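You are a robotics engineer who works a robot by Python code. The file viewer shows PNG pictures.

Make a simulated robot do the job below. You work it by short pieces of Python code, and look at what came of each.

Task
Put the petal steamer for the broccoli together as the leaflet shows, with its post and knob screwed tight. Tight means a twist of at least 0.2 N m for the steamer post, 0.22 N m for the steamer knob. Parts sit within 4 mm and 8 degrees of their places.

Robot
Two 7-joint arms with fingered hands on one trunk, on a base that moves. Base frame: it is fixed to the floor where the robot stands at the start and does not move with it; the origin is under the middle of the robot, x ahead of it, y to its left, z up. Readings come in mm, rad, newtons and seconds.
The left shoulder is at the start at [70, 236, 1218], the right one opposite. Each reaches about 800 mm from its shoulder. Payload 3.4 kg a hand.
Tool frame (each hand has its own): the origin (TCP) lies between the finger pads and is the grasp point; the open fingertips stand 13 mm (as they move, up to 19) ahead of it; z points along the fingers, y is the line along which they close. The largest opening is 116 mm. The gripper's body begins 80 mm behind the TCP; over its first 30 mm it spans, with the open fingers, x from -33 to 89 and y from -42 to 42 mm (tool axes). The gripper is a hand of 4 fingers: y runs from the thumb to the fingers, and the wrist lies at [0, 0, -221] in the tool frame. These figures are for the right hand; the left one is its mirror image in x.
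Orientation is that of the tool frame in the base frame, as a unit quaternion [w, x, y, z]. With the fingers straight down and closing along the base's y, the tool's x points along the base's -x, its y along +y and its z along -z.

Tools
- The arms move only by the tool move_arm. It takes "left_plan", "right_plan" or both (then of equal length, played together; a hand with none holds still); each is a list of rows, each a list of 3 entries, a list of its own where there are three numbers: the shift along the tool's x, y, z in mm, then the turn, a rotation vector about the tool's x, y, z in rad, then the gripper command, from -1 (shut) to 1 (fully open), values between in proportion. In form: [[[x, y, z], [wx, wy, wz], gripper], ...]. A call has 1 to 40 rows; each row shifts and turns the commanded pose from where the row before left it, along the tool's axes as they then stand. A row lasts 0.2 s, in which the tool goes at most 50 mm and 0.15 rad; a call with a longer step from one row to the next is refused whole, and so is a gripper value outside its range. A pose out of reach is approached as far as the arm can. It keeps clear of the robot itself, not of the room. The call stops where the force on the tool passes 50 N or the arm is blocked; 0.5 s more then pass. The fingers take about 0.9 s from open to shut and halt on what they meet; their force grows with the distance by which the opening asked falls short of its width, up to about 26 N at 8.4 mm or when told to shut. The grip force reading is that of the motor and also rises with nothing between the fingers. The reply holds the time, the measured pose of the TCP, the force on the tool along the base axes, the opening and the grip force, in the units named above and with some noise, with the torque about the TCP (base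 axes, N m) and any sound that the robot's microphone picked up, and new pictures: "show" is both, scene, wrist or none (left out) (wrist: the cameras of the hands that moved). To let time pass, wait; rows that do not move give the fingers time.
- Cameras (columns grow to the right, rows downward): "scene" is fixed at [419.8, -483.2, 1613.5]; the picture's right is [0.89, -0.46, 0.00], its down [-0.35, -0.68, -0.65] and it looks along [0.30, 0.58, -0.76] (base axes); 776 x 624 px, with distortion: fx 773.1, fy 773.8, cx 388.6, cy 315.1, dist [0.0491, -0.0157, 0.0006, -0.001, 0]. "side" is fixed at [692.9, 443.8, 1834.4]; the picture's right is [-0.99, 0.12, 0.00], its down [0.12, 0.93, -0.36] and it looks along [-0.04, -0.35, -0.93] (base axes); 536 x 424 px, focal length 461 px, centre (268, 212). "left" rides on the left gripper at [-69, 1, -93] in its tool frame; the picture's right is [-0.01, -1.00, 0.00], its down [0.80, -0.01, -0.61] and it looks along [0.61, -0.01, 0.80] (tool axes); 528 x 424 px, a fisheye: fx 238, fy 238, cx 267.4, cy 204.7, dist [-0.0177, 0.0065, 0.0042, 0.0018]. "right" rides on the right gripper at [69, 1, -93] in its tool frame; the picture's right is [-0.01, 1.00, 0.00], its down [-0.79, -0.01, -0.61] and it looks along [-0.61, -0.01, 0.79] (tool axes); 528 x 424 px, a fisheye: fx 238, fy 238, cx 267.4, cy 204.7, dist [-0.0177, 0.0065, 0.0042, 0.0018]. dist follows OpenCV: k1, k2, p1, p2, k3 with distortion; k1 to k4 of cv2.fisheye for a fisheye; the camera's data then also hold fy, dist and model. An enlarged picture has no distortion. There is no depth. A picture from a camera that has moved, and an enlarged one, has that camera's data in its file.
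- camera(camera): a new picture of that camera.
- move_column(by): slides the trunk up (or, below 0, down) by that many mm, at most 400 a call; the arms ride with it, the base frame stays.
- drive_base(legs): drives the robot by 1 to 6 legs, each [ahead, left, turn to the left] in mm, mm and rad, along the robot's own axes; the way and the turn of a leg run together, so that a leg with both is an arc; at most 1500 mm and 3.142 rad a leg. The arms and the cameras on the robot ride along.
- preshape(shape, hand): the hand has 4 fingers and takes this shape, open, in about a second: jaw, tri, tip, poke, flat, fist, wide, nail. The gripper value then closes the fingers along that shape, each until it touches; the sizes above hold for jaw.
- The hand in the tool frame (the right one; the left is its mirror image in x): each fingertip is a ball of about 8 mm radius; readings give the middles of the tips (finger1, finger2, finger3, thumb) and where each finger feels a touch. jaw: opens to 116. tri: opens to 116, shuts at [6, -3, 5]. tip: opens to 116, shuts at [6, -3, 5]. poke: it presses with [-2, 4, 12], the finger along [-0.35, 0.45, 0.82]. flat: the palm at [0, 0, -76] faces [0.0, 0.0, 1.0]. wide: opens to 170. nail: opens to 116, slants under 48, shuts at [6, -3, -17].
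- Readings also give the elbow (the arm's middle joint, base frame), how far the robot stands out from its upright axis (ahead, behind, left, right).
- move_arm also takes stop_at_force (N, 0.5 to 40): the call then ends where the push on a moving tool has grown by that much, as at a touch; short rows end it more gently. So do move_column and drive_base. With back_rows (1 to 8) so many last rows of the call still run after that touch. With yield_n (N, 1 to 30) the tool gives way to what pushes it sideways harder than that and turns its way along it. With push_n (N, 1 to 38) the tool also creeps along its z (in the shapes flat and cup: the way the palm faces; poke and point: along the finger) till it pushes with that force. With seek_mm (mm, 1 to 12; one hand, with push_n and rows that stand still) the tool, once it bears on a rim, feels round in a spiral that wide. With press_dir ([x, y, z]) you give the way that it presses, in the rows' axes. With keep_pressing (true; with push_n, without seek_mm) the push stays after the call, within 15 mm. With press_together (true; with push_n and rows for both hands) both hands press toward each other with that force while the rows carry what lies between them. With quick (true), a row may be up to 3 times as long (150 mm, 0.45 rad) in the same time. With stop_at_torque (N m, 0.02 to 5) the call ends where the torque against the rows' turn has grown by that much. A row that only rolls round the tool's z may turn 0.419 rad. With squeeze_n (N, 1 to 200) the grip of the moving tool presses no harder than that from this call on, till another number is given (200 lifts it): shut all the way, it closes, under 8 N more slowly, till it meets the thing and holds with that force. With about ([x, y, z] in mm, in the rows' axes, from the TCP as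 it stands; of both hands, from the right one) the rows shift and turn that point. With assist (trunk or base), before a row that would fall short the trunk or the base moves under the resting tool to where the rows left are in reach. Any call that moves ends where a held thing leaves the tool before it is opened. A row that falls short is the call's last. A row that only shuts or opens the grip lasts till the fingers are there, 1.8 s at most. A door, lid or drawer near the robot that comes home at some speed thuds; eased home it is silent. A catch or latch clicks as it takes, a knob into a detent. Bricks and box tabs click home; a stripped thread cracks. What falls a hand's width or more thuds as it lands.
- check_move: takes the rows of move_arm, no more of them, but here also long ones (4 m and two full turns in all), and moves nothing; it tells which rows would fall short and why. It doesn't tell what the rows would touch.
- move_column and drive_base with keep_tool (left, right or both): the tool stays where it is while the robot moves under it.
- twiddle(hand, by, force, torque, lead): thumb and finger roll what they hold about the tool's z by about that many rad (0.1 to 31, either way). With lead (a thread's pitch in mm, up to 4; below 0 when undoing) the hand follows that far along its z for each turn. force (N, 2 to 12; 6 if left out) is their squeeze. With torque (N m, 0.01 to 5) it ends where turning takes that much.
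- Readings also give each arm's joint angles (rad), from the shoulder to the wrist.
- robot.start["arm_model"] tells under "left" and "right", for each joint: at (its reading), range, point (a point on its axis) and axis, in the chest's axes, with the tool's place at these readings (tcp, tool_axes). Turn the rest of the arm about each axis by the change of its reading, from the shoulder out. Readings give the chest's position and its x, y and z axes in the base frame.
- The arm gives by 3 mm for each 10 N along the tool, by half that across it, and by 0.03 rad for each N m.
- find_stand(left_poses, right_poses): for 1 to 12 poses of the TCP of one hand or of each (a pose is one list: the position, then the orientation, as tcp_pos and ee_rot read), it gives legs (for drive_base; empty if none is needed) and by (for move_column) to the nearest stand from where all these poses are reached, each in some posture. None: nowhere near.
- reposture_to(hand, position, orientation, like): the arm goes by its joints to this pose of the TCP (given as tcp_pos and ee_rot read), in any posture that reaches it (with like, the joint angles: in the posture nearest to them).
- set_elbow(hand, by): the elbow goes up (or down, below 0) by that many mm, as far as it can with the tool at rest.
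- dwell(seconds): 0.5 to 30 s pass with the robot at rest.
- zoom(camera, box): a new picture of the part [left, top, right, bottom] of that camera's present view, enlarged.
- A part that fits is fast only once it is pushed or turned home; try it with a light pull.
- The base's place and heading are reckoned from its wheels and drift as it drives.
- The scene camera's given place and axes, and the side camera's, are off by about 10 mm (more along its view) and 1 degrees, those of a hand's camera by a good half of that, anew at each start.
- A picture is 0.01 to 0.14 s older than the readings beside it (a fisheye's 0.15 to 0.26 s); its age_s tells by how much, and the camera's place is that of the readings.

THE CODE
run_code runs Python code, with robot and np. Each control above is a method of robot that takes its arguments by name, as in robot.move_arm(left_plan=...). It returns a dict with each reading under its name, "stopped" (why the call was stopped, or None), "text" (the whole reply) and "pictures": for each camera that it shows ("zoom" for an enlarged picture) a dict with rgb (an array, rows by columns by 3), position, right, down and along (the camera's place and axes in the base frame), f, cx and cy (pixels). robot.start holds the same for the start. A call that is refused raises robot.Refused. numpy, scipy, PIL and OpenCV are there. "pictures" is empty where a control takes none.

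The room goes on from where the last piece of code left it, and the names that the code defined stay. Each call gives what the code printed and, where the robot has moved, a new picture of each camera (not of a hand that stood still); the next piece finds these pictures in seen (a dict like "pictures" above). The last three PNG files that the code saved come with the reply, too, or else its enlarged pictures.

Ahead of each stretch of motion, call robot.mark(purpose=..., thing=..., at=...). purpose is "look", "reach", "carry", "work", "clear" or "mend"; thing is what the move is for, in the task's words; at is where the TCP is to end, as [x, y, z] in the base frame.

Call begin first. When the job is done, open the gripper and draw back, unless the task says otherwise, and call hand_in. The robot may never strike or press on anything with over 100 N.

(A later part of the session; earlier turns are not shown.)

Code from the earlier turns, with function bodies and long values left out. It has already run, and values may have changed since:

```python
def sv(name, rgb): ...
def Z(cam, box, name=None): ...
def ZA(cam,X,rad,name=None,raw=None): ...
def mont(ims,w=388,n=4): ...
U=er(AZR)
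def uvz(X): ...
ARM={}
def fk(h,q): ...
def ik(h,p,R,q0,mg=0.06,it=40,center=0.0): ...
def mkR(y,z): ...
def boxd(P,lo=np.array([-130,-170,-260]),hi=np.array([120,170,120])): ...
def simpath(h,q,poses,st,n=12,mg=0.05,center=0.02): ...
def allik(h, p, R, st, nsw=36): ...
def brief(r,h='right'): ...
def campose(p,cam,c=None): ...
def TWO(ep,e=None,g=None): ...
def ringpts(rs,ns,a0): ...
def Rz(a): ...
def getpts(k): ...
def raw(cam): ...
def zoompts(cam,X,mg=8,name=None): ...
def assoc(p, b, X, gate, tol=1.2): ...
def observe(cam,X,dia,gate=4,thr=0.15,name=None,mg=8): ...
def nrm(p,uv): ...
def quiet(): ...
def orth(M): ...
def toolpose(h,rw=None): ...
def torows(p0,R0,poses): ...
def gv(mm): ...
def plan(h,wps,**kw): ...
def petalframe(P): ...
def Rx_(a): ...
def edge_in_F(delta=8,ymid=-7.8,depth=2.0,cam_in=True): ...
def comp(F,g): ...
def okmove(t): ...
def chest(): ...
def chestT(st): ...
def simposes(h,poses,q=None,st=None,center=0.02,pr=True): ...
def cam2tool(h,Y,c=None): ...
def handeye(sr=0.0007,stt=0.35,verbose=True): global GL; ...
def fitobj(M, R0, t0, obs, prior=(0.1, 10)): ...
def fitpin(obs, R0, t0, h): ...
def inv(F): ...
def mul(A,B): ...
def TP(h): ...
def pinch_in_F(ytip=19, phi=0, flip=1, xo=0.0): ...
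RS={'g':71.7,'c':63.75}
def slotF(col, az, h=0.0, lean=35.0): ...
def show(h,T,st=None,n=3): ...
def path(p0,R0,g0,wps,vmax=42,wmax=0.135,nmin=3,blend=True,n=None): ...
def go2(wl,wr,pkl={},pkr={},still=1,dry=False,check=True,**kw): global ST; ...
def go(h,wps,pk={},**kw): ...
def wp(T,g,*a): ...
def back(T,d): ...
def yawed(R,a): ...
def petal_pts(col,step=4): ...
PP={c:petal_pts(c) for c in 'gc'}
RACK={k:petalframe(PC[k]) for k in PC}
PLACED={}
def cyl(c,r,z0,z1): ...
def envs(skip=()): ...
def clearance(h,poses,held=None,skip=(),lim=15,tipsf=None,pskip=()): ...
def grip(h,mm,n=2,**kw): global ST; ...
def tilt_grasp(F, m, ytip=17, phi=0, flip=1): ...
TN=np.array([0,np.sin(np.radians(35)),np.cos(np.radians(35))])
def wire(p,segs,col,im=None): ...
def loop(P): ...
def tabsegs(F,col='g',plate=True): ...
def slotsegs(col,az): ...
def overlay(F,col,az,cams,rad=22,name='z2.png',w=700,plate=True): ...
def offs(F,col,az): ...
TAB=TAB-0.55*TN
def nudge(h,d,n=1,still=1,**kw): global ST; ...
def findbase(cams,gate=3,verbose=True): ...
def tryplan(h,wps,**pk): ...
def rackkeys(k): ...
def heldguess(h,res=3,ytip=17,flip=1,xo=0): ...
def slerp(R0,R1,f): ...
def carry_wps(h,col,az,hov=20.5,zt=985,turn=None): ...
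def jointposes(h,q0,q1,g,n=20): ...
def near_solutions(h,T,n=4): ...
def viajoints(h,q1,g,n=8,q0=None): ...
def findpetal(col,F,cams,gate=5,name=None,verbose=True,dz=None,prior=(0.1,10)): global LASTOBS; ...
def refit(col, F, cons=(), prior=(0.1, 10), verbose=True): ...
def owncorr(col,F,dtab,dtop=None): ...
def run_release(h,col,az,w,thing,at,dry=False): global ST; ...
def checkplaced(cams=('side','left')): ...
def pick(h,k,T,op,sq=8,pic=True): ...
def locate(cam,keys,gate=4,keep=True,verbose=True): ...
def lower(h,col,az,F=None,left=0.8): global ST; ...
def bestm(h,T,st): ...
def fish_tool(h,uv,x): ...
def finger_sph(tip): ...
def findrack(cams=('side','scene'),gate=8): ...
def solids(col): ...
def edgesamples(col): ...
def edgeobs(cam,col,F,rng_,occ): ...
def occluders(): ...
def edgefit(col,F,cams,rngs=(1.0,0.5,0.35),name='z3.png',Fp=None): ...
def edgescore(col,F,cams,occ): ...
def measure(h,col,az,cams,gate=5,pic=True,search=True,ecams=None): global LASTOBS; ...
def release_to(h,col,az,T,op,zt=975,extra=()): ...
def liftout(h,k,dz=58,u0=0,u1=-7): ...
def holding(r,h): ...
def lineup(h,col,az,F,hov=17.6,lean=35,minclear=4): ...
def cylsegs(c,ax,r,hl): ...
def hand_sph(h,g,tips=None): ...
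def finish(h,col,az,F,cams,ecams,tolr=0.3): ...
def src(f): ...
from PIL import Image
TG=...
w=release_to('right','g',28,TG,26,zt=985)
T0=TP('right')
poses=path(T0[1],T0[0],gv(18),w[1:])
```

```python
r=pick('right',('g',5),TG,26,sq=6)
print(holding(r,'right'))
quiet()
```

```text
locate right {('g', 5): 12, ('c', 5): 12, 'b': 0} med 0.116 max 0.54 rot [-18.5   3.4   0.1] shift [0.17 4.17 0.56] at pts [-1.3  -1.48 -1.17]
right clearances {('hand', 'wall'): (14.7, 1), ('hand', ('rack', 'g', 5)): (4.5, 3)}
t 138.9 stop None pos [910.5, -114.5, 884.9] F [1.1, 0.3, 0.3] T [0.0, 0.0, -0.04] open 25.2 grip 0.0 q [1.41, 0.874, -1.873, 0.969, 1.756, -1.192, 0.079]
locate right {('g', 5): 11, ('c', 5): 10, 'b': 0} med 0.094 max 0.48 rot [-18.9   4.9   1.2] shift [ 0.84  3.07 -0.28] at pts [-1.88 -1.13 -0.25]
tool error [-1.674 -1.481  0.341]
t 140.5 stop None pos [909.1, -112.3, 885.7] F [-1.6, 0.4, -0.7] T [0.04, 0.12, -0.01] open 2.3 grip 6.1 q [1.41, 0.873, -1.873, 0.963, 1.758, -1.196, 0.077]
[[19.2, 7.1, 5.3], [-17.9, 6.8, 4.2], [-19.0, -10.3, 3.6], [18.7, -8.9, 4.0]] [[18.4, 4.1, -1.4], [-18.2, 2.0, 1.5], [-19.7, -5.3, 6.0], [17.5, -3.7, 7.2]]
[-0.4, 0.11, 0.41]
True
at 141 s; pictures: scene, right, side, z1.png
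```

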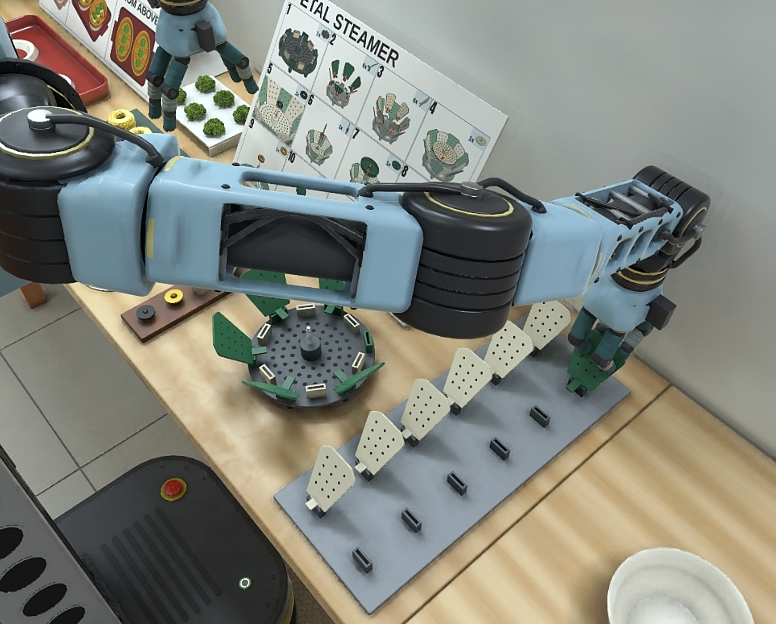

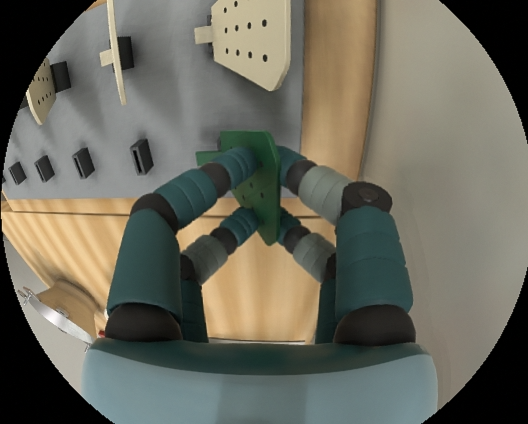

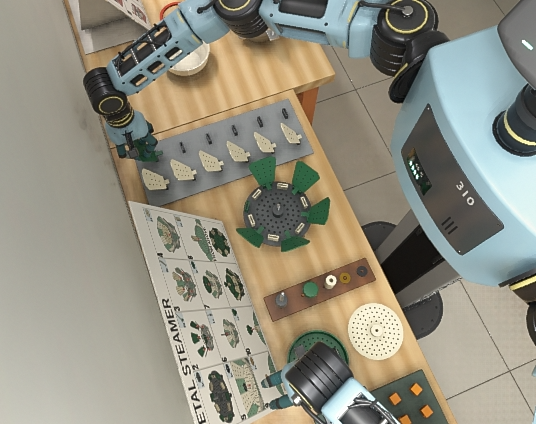

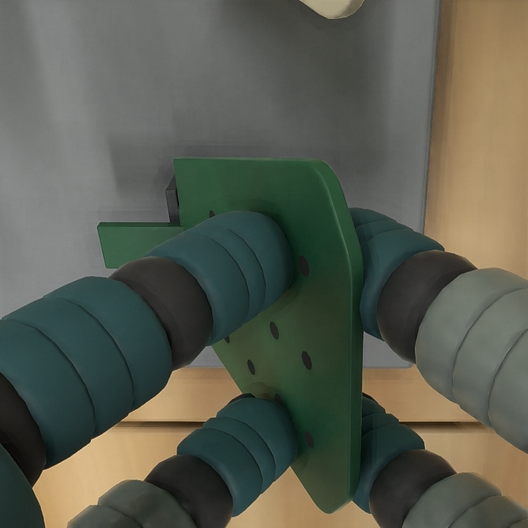

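```python
r=liftout('right',('g',5),u0=0)
print(holding(r,'right'))
HELD={'right':heldguess('right',1,16.5,-1,0)}
w,TI=carry_wps('right','g',-32,hov=22,zt=995)
ok,t,PS=tryplan('right',w); print(ok,t); clearance('right',PS,held=('g',HELD['right'])); simposes('right',PS)
for x in w: print(uvz(x[0]).round(0), uvz(x[0]-221*x[1][:,2]).round(0))
quiet()
```

```text
t 142.9 stop None pos [899.2, -115.1, 943.9] F [0.5, -0.6, -0.5] T [-0.03, -0.01, -0.01] open 2.0 grip 6.0 q [1.534, 1.004, -1.845, 1.175, 1.696, -1.307, 0.166]
[[19.1, 5.9, 4.6], [-19.1, 5.0, 2.7], [-19.3, -10.0, 4.0], [19.1, -8.2, 4.3]] [[18.7, -0.4, 4.2], [-17.6, -0.1, 2.5], [-19.7, -3.3, 4.1], [18.1, -2.5, 3.9]]
True
True every row is in reach
right clearances {('petal', 'slots'): (4.6, 11)}
1 [ 1.56  1.01 -1.84  1.21  1.7  -1.37  0.23] 0.0 wrist d 507 elbow [ -54. -274. 1254.]
2 [ 1.6   1.02 -1.84  1.29  1.71 -1.45  0.34] 0.0 wrist d 496 elbow [ -56. -276. 1260.]
3 [ 1.62  1.02 -1.83  1.36  1.75 -1.53  0.49] 0.0 wrist d 485 elbow [ -56. -276. 1264.]
4 [ 1.63  1.01 -1.82  1.43  1.81 -1.59  0.64] 0.0 wrist d 474 elbow [ -55. -275. 1265.]
5 [ 1.61  1.01 -1.82  1.49  1.88 -1.61  0.78] 0.0 wrist d 463 elbow [ -54. -274. 1263.]
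6 [ 1.58  1.   -1.82  1.54  1.94 -1.6   0.91] 0.0 wrist d 454 elbow [ -53. -273. 1258.]
7 [ 1.53  1.   -1.82  1.58  2.   -1.55  1.  ] 0.0 wrist d 447 elbow [ -52. -272. 1250.]
8 [ 1.48  0.98 -1.82  1.6   2.05 -1.5   1.07] 0.0 wrist d 444 elbow [ -51. -270. 1240.]
9 [ 1.45  0.97 -1.83  1.59  2.04 -1.47  1.07] 0.0 wrist d 445 elbow [ -49. -268. 1234.]
10 [ 1.43  0.96 -1.83  1.57  2.03 -1.45  1.06] 0.0 wrist d 449 elbow [ -47. -266. 1230.]
11 [ 1.41  0.95 -1.83  1.56  2.03 -1.44  1.05] 0.0 wrist d 450 elbow [ -47. -265. 1227.]
[ 218. -228.  973.] [ 239. -233. 1193.]
[ 177. -173.  995.] [ 231. -188. 1209.]
[ 133. -114.  995.] [ 217. -150. 1196.]
[ 89. -55. 956.] [ 194. -120. 1139.]
[ 89. -55. 926.] [ 194. -120. 1109.]
at 143 s; pictures: scene, right, side
```

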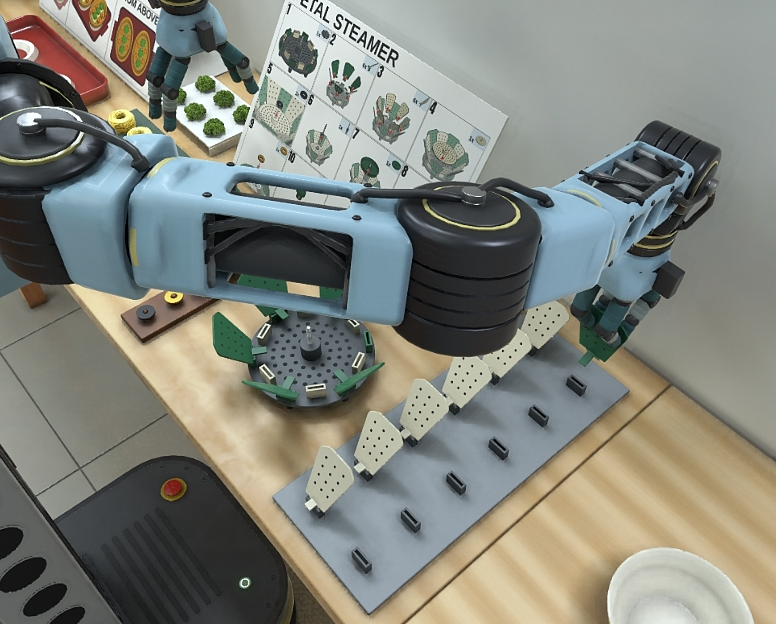

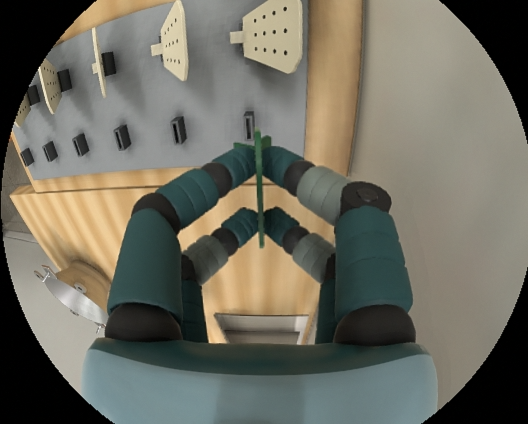

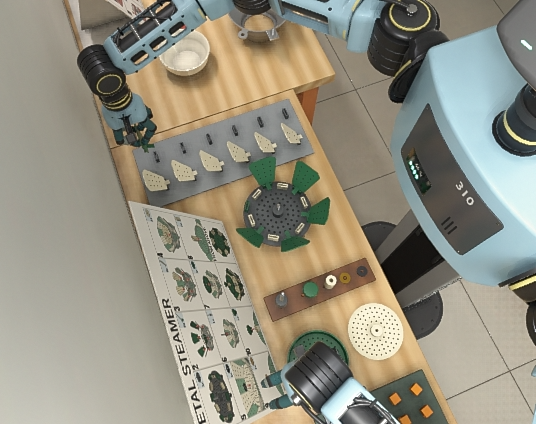

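```python
robot.mark(purpose="carry", thing="green petal", at=[float(x) for x in TI[1]])
r=go('right',w,still=4,squeeze_n=16)
print(holding(r,'right'))
F=measure('right','g',-32,['side','scene','left'],gate=5,pic=True)
```

```text
t 145.9 stop None pos [711.4, 42.8, 925.0] F [-0.5, 0.2, 0.1] T [0.03, 0.0, 0.0] open 2.2 grip 16.3 q [1.45, 0.955, -1.888, 1.58, 2.051, -1.414, 1.049]
True
base moved [ 0. -0. -0.] [('side', 47), ('scene', 44)] med 0.033 now [  0.96  -1.1  841.71]
by hand camera: tab end: radial 0.30 tang 1.42 height 21.00 | lean 0.17 roll 0.04 yaw -0.34
petal [('side', 5), ('left', 6)] err med 0.062 max 0.104 moved [ 3.23  4.57 -1.71] [ 1.67 -0.54 -1.42]
edges 85 med 0.06, 8 over 0.25 holes med 0.048
tab end: radial 0.42 tang 3.26 height 26.14 | lean 1.79 roll -1.41 yaw -0.30
at 146 s; pictures: scene, right, side, z2.png
```

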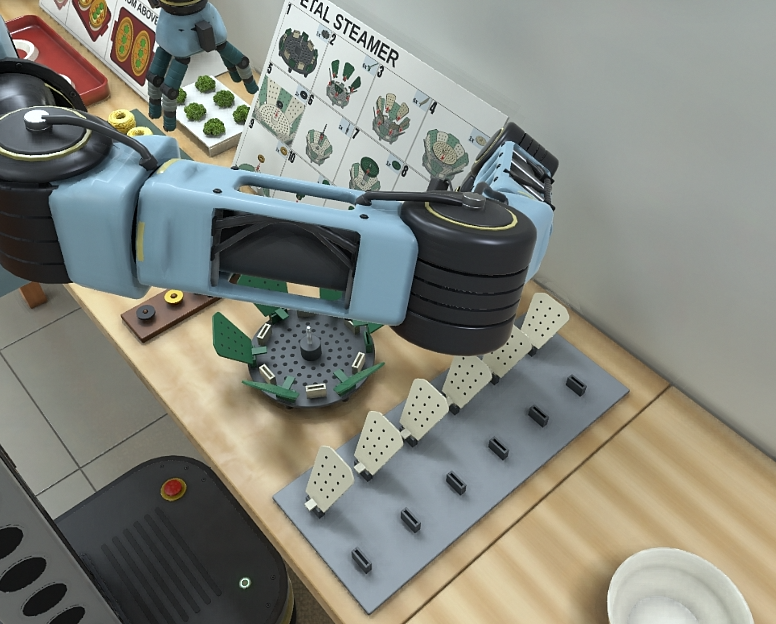

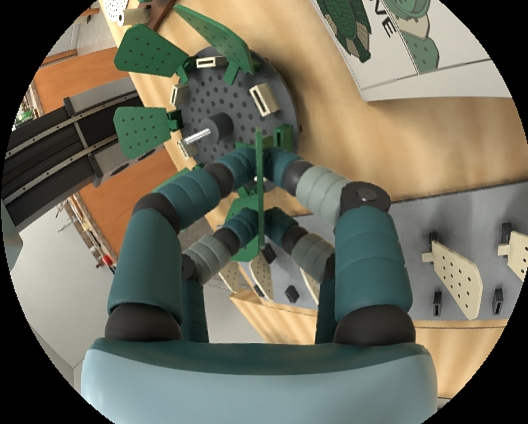

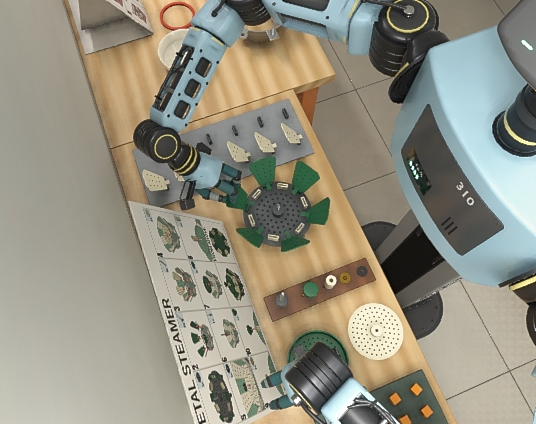

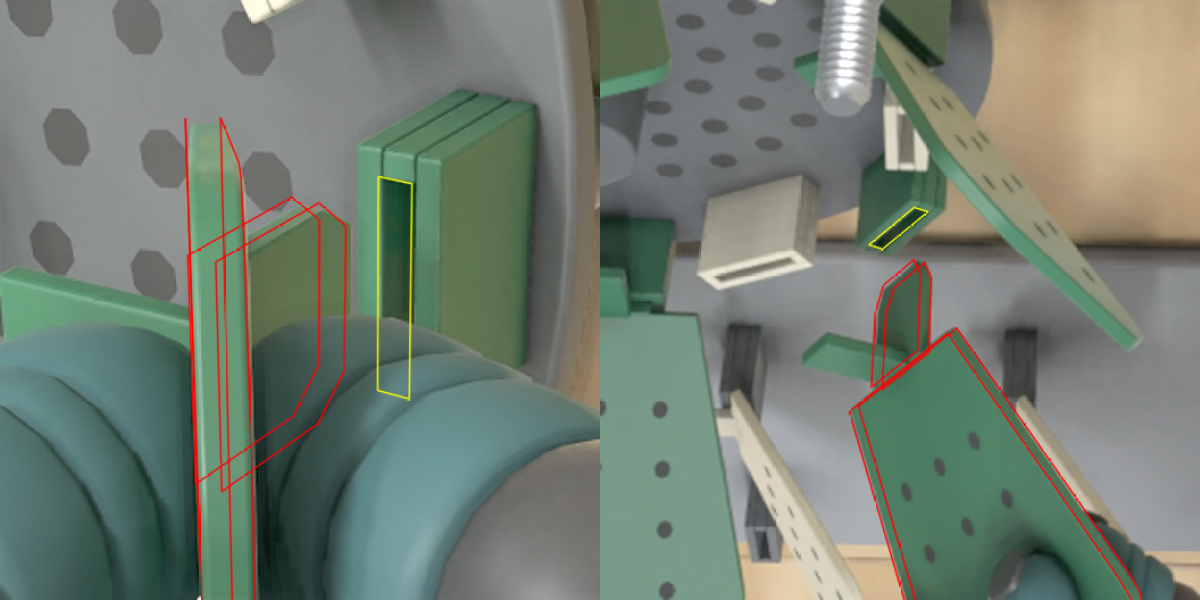

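```python
r=lineup('right','g',-32,F)
F=measure('right','g',-32,['side','left'],gate=2.5,pic=True,ecams=['right','left'])
```

```text
right clearances {}
t 147.4 stop None pos [706.5, 40.0, 917.3] F [-0.8, 0.5, 1.0] T [-0.01, -0.02, 0.0] open 2.2 grip 15.6 q [1.442, 0.986, -1.892, 1.62, 2.016, -1.37, 1.044]
base moved [0.   0.01 0.  ] [('side', 47), ('scene', 41)] med 0.034 now [  0.96  -1.09 841.71]
by hand camera: tab end: radial 0.20 tang -0.04 height 17.46 | lean 0.02 roll -0.11 yaw 0.03
petal [('side', 4), ('left', 6)] err med 0.045 max 0.193 moved [0.1  0.1  0.03] [-0.35  0.27 -0.27]
edges 126 med 0.05, 0 over 0.25 holes med 0.032
tab end: radial 0.83 tang -0.25 height 17.27 | lean -0.37 roll 0.03 yaw 0.56
at 147 s; pictures: scene, right, side, z2.png
```

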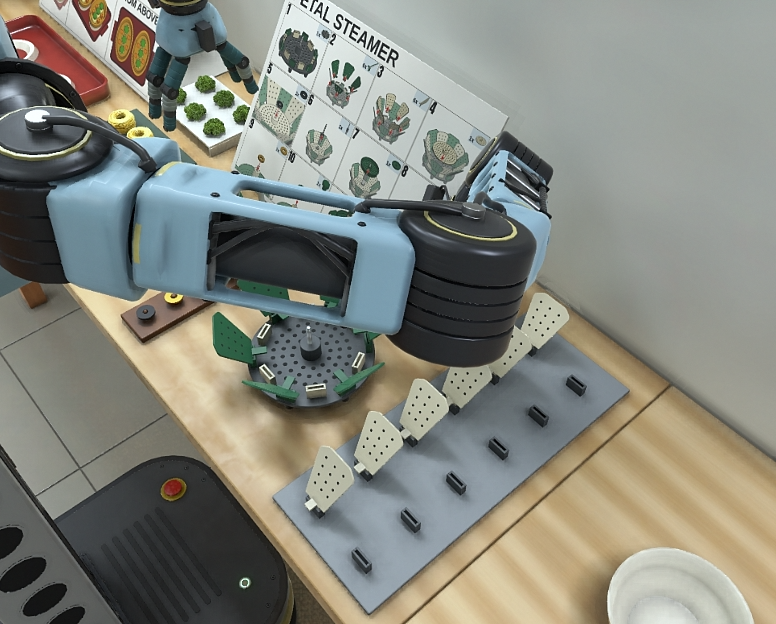

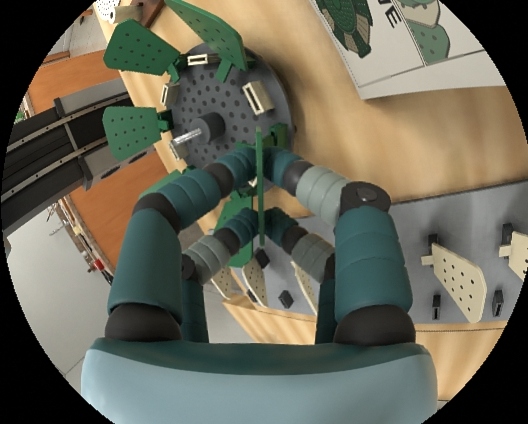

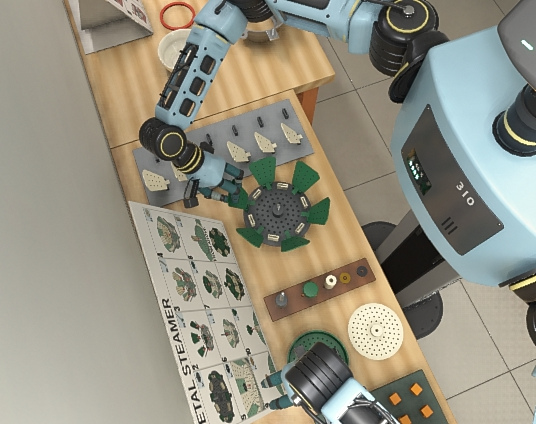

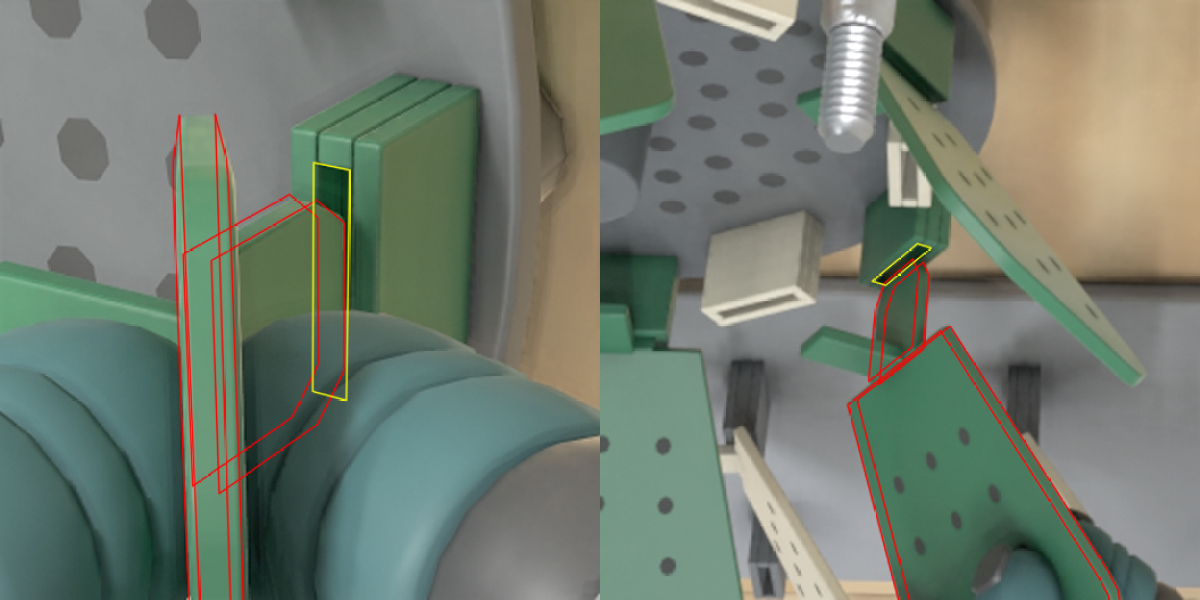

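```python
F=finish('right','g',-32,F,['side','left'],['right','left'])
quiet()
```

```text
t 148.5 stop None pos [706.2, 38.9, 917.5] F [-0.6, 0.4, -0.5] T [-0.01, -0.03, 0.03] open 2.2 grip 16.0 q [1.442, 0.986, -1.892, 1.623, 2.014, -1.37, 1.045]
base moved [ 0. -0. -0.] [('side', 47), ('scene', 41)] med 0.033 now [  0.96  -1.09 841.71]
by hand camera: tab end: radial 0.03 tang 0.66 height 17.46 | lean -0.38 roll 0.02 yaw 0.56
petal [('side', 5), ('left', 6)] err med 0.116 max 0.386 moved [-0.01 -0.35 -0.06] [ 0.06 -0.41 -0.01]
edges 126 med 0.05, 0 over 0.25 holes med 0.025
tab end: radial -0.07 tang 0.62 height 17.18 | lean -0.42 roll 0.04 yaw 0.64
tab end: radial -0.07 tang 0.62 height 17.18 | lean -0.42 roll 0.04 yaw 0.64
t 151.3 stop None pos [708.0, 39.6, 900.7] F [0.2, -0.6, 0.5] T [0.03, 0.04, -0.04] open 2.2 grip 16.0 q [1.45, 0.96, -1.948, 1.592, 2.033, -1.33, 1.016]
mean force [-0.65, -0.27, -0.15]
base moved [ 0. -0.  0.] [('side', 48), ('scene', 42)] med 0.033 now [  0.96  -1.09 841.71]
by hand camera: tab end: radial 0.85 tang 0.15 height 1.03 | lean -0.36 roll 0.03 yaw 0.63
petal [('side', 5), ('left', 6)] err med 0.041 max 0.093 moved [ 0.4   0.4  -0.77] [ 0.4  -0.31 -0.01]
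edges 144 med 0.06, 1 over 0.25 holes med 0.061
tab end: radial 0.27 tang -0.05 height 1.65 | lean 0.38 roll 0.05 yaw 0.68
at 151 s; pictures: scene, right, side
```

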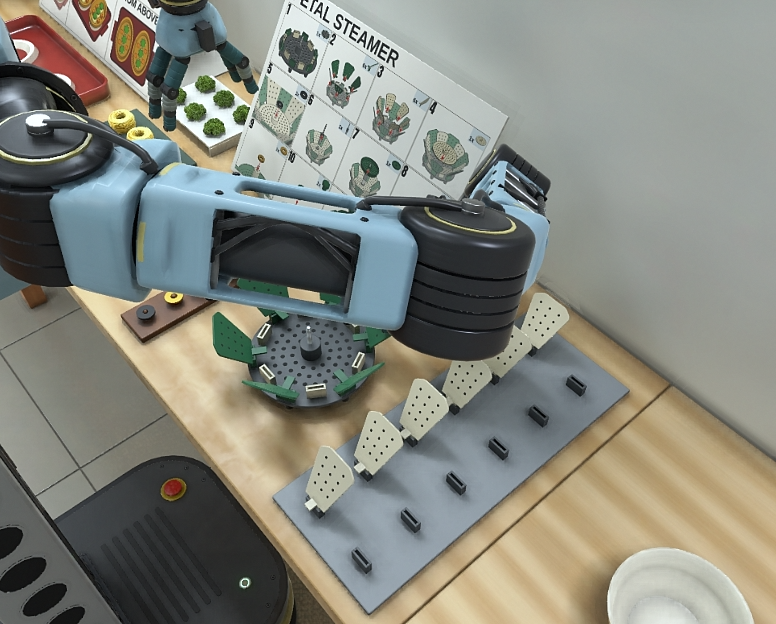

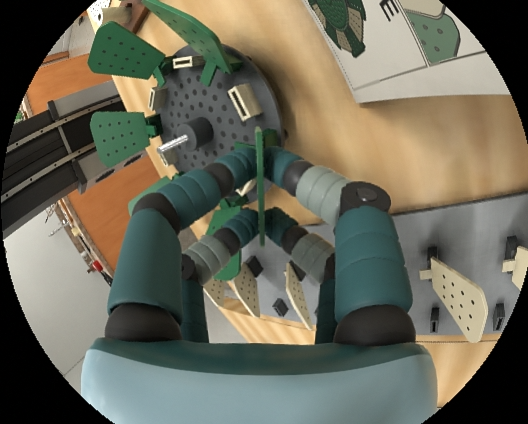

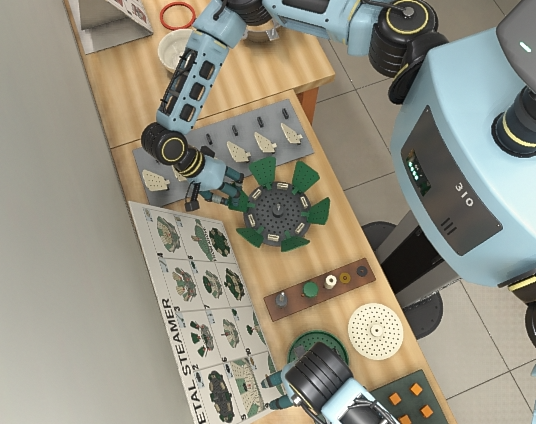

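```python
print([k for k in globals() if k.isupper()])
for col in 'gc':
    P=PP[col]; print(col,len(P),P.min(0),P.max(0))
    for y in np.arange(-35,35,5):
        m=(abs(P[:,1]-y)<1.2)&(abs(P[:,2]-1.4)<2.5)
        if m.any(): print('  ',y,np.abs(P[m,0]).max().round(1),end=';')
    print()
print(TAB,TN,RS)
PL=dict(PLACED); PL['g',-32]=slotF('g',-32,0,36.8)
Fc=slotF('c',-62,0,35)
for k in (('g',-32),('g',-92)):
    G=mul(inv(Fc),PL[k]); X=PP['g']@G[0].T+G[1]
    for y in np.arange(-30,36,4):
        m=abs(X[:,1]-y)<1.5
        if m.any():
            i=np.argmin(np.abs(X[m,0])); print(k,y,X[m][i].round(1))
quiet()
```

```text
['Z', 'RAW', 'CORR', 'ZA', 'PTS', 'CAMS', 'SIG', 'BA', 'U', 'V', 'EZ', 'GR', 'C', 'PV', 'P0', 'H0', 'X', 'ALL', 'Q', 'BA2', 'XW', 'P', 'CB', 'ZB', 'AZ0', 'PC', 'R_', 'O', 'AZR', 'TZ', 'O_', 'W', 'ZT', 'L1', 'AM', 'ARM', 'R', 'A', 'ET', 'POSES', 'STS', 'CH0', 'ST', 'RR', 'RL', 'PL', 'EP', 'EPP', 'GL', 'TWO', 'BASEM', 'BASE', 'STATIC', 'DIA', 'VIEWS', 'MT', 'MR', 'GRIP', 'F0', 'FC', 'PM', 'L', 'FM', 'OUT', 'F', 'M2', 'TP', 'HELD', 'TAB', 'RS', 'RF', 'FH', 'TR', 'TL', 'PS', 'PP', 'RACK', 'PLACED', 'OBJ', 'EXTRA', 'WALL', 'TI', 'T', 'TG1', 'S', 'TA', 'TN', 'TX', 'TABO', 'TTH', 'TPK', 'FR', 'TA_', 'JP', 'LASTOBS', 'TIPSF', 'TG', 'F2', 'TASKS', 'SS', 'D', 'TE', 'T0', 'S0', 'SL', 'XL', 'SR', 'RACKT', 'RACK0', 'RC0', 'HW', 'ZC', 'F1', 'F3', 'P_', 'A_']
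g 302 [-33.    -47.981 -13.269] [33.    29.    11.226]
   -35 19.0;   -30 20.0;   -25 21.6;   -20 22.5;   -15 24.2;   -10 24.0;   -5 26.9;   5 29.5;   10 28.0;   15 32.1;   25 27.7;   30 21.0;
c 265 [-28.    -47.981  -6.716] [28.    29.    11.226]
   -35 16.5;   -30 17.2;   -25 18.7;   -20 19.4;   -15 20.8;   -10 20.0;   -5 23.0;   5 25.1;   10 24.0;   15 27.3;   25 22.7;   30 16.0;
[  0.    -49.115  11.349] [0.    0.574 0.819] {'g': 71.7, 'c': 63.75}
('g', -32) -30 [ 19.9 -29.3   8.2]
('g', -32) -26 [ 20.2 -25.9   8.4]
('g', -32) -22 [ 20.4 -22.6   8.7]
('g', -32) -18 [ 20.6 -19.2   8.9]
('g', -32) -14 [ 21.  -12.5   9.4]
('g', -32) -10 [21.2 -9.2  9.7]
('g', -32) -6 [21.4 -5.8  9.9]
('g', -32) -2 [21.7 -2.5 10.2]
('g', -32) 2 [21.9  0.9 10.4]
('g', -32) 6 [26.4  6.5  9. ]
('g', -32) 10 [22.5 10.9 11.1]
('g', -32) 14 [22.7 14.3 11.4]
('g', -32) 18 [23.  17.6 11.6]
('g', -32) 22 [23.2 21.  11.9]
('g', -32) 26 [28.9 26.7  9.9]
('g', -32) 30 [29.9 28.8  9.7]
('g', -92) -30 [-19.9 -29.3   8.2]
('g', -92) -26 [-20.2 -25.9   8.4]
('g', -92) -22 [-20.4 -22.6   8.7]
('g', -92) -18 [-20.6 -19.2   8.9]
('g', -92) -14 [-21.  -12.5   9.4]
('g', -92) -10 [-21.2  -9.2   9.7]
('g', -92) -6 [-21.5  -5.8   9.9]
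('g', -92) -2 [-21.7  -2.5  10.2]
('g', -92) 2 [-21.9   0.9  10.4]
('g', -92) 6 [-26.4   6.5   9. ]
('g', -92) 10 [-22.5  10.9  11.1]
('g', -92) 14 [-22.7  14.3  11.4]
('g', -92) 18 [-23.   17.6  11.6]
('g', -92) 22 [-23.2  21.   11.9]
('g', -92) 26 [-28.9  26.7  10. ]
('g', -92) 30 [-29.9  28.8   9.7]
at 151 s; pictures: none, as the robot has not moved
```

```python
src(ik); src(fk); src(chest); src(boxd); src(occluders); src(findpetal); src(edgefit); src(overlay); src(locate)
for h in ('left','right'): print(h,ARM[h]['lo'].round(2),ARM[h]['hi'].round(2),ARM[h]['pt'].round(0).tolist())
def single(xa,ya,phi,flip):
    # tool pose in the petal's frame: the lower pair of tips pinches at (xa,ya); phi>0 leans the hand to +x
    ph=np.radians(phi); z=-np.array([np.sin(ph),np.cos(ph),0]); R=mkR(np.array([0,0,-1.])*flip,z)
    xs=19*np.sign(-R[1,0])
    return R,np.array([xa,ya,1.4])-R@np.array([xs,0,4.0])
PLsave=dict(PLACED); PLACED['g',-32]=slotF('g',-32,0,36.8)
Fc=slotF('c',-62,0,35)
for phi in (30,35,40,45):
  for xa,ya in ((8,20),(5,20),(5,16),(2,18),(0,20)):
    for flip in (-1,):
        T=mul(Fc,single(-xa,ya,-phi,flip)); print(phi,xa,ya,flip,end=' '); clearance('right',[(T[1],T[0],gv(2)),(T[1],T[0],gv(16))],lim=20)
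PLACED=PLsave; quiet()
```

```text
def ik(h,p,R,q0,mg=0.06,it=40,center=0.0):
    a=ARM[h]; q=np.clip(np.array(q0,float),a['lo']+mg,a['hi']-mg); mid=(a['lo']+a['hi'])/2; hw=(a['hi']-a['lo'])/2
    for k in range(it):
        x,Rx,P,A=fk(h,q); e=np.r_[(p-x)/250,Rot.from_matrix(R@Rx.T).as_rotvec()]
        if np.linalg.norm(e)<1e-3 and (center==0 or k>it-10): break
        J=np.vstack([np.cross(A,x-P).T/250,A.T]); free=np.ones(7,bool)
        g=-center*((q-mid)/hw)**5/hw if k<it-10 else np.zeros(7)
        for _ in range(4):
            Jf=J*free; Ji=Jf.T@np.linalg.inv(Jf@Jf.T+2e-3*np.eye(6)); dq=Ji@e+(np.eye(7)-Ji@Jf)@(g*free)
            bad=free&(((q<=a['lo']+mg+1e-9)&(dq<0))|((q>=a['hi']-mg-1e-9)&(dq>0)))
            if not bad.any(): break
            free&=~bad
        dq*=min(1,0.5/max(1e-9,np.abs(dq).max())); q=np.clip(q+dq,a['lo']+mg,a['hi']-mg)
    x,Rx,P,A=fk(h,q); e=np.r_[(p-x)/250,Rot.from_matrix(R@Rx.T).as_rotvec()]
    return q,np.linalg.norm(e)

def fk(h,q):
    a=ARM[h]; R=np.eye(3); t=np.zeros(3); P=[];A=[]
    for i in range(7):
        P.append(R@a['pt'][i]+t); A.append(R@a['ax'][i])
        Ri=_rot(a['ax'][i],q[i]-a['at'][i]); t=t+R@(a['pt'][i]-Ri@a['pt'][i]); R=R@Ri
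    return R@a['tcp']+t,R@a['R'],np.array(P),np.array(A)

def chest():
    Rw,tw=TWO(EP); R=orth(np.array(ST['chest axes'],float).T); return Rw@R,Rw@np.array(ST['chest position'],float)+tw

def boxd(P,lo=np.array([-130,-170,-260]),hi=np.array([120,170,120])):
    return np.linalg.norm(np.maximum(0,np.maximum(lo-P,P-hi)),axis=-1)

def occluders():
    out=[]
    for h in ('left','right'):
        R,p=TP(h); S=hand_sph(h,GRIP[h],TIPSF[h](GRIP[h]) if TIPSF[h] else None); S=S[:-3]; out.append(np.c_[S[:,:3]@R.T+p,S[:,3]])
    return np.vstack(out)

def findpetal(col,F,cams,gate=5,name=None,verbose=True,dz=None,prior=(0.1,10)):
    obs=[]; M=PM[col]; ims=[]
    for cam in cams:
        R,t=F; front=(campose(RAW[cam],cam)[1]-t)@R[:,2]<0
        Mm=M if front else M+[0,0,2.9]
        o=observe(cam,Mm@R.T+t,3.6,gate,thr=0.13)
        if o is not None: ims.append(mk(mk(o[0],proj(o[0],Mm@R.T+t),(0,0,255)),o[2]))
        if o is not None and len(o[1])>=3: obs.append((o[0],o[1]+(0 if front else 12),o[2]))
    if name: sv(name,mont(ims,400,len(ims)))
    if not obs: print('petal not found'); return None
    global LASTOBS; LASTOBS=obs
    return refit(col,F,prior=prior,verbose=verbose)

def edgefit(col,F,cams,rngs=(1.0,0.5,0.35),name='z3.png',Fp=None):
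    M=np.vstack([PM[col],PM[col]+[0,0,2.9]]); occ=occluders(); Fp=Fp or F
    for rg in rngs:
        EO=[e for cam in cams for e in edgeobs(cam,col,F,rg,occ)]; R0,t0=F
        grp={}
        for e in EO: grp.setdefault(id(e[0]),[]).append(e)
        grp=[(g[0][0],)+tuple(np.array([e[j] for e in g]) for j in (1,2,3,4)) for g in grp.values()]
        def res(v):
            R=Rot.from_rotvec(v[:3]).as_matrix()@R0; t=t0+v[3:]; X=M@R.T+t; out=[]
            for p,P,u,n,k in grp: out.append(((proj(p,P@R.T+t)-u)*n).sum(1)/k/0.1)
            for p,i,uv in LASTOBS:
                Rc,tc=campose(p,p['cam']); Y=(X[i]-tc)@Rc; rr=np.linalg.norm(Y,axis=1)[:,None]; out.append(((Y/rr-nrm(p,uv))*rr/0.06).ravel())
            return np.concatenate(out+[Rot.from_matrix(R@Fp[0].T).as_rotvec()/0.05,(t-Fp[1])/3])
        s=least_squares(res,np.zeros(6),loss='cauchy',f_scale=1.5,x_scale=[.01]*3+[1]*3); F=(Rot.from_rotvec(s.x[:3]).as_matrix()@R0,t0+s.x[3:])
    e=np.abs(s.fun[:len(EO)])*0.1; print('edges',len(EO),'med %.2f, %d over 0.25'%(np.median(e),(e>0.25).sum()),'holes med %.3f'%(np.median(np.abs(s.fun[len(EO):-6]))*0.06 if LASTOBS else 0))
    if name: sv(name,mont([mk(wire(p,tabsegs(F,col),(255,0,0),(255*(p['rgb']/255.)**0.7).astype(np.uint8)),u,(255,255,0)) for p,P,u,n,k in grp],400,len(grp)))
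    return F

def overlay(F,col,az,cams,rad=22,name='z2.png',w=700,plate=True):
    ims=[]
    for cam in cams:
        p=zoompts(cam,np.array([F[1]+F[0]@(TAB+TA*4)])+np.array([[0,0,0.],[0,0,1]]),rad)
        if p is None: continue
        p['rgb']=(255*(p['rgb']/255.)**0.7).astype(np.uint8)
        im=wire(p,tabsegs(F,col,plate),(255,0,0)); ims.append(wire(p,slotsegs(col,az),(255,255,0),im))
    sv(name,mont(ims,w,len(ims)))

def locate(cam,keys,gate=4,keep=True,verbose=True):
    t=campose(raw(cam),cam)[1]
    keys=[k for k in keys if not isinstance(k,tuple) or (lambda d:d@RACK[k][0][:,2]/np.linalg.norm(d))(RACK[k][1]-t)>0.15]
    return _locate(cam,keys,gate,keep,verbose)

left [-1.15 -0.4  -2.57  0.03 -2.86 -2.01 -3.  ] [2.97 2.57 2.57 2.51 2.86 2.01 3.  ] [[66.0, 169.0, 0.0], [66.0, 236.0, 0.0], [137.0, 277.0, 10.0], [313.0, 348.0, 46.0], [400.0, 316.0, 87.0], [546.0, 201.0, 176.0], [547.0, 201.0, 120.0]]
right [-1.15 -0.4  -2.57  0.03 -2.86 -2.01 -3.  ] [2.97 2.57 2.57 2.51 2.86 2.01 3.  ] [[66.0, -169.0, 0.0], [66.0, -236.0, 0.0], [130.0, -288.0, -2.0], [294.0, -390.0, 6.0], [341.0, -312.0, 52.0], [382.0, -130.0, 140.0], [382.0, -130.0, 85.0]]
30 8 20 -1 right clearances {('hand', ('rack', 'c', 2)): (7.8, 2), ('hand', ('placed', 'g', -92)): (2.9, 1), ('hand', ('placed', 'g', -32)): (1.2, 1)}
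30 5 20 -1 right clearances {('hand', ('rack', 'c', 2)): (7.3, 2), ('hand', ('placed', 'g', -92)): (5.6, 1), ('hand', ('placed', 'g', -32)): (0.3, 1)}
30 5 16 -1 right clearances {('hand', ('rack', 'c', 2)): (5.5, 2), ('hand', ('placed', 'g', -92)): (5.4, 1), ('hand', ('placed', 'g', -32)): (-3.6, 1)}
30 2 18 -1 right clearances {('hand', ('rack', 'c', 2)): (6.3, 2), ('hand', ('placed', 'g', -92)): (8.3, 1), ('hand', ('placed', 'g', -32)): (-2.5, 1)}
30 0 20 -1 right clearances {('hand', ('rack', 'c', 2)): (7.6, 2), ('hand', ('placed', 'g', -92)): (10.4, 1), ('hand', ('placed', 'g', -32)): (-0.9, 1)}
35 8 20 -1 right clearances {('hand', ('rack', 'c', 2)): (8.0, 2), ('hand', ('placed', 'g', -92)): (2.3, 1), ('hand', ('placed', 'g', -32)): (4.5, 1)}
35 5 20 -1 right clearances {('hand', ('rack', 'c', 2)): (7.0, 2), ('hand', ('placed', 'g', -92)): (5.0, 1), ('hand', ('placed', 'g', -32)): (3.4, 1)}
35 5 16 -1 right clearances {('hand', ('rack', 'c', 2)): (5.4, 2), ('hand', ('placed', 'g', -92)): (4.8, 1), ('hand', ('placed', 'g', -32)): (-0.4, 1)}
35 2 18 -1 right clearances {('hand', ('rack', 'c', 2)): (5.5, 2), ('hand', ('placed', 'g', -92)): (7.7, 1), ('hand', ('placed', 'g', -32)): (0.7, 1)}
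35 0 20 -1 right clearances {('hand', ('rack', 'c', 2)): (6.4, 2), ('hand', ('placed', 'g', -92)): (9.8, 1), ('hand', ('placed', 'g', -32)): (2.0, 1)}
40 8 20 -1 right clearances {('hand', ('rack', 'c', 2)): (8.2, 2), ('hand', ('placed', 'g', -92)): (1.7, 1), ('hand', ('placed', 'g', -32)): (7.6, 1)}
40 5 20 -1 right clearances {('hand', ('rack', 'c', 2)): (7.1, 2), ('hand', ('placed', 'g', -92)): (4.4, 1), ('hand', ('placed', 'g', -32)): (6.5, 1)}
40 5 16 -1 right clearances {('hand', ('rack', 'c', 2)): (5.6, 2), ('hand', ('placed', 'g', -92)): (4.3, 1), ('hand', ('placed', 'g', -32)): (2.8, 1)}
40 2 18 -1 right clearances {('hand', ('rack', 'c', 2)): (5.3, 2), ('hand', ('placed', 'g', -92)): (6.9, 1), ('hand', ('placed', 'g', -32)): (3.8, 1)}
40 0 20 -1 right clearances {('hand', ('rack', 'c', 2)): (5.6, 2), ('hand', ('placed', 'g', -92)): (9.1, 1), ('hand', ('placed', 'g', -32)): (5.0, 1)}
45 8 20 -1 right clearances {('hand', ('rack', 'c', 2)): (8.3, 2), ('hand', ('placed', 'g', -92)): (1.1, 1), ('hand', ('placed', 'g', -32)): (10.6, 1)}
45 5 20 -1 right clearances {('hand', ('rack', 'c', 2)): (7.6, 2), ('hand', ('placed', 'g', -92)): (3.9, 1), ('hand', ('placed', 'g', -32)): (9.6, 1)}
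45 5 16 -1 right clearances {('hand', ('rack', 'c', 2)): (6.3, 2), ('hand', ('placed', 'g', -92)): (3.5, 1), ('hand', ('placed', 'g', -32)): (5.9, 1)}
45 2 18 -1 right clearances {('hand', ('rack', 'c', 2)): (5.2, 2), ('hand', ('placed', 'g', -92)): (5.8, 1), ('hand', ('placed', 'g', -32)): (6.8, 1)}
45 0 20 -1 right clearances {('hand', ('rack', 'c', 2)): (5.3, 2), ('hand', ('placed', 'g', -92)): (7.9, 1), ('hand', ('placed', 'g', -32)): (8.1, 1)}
at 151 s; pictures: none, as the robot has not moved
```

```python
import time
def cgrasp(F,sg,flip,m=0,phi=42,xa=2,ya=19):
    R,t=single(sg*xa,ya,sg*phi,flip); c=np.array([sg*xa,ya,1.4]); D=Rx_(-m); return mul(F,(D@R,c+D@(t-c)))
def wr(T): return uvz(T[1]-221*T[0][:,2]).round(0)
t0=time.time()
for az in (-2,-62,-122,178,118,58):
    for sg in (-1,1):
        T=cgrasp(slotF('c',az,0),sg,1); print(az,sg,'wrist',wr(T),end=' | ')
        for h in ('right','left'):
            for flip in (-1,1): print(h[0],flip,bestm(h,cgrasp(slotF('c',az,0),sg,flip),None),end='  ')
        print()
for i,m in ((5,32),(4,12),(3,0),(2,0),(1,0),(0,0)):
    for sg in (-1,1):
        T=cgrasp(RACK['c',i],sg,1,m); print('c',i,sg,'wrist',wr(T),end=' | ')
        for h in ('right',):
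            for flip in (-1,1): print(h[0],flip,bestm(h,cgrasp(RACK['c',i],sg,flip,m),None),end='  ')
        print()
print(time.time()-t0); quiet()
```

```text
-2 -1 wrist [ 195. -145. 1050.] | r -1 0.60/477  r 1 0.74/477  l -1   -    l 1   -    
-2 1 wrist [ 203.  132. 1050.] | r -1 0.12/513  r 1 0.22/513  l -1 0.28/554  l 1 0.28/554  
-62 -1 wrist [ -27. -241. 1050.] | r -1 0.43/342  r 1 0.43/342  l -1   -    l 1   -    
-62 1 wrist [ 217. -109. 1050.] | r -1 0.24/492  r 1 0.27/492  l -1   -    l 1   -    
-122 -1 wrist [-221.  -97. 1050.] | r -1   -    r 1   -    l -1   -    l 1   -    
-122 1 wrist [  15. -242. 1050.] | r -1 0.55/369  r 1 0.55/369  l -1   -    l 1   -    
178 -1 wrist [-193.  143. 1050.] | r -1   -    r 1   -    l -1   -    l 1   -    
178 1 wrist [-201. -134. 1050.] | r -1   -    r 1   -    l -1   -    l 1   -    
118 -1 wrist [  29.  239. 1050.] | r -1 0.17/444  r 1 0.27/444  l -1 0.57/374  l 1 0.57/374  
118 1 wrist [-215.  107. 1050.] | r -1   -    r 1   -    l -1   -    l 1   -    
58 -1 wrist [ 223.   95. 1050.] | r -1 0.24/518  r 1 0.37/518  l -1   -    l 1   -    
58 1 wrist [ -13.  240. 1050.] | r -1 0.17/422  r 1 0.20/422  l -1 0.45/346  l 1 0.45/346  
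c 5 -1 wrist [ 267. -308. 1065.] | r -1   -    r 1   -    
c 5 1 wrist [ 270.  -32. 1065.] | r -1 0.45/532  r 1 0.46/532  
c 4 -1 wrist [ 259. -308. 1049.] | r -1   -    r 1   -    
c 4 1 wrist [ 262.  -32. 1049.] | r -1 0.27/532  r 1 0.32/532  
c 3 -1 wrist [ 223. -308. 1030.] | r -1 0.29/562  r 1 0.32/562  
c 3 1 wrist [ 227.  -31. 1030.] | r -1 0.16/508  r 1 0.24/508  
c 2 -1 wrist [ 155. -307. 1030.] | r -1 0.45/510  r 1 0.48/510  
c 2 1 wrist [ 159.  -30. 1030.] | r -1 0.20/448  r 1 0.24/448  
c 1 -1 wrist [  87. -307. 1030.] | r -1 0.53/461  r 1 0.58/461  
c 1 1 wrist [  91.  -30. 1030.] | r -1 0.22/392  r 1 0.22/392  
c 0 -1 wrist [  19. -306. 1030.] | r -1 0.59/418  r 1 0.65/418  
c 0 1 wrist [  23.  -29. 1030.] | r -1 0.22/340  r 1 0.22/340  
6.932406663894653
at 151 s; pictures: none, as the robot has not moved
```

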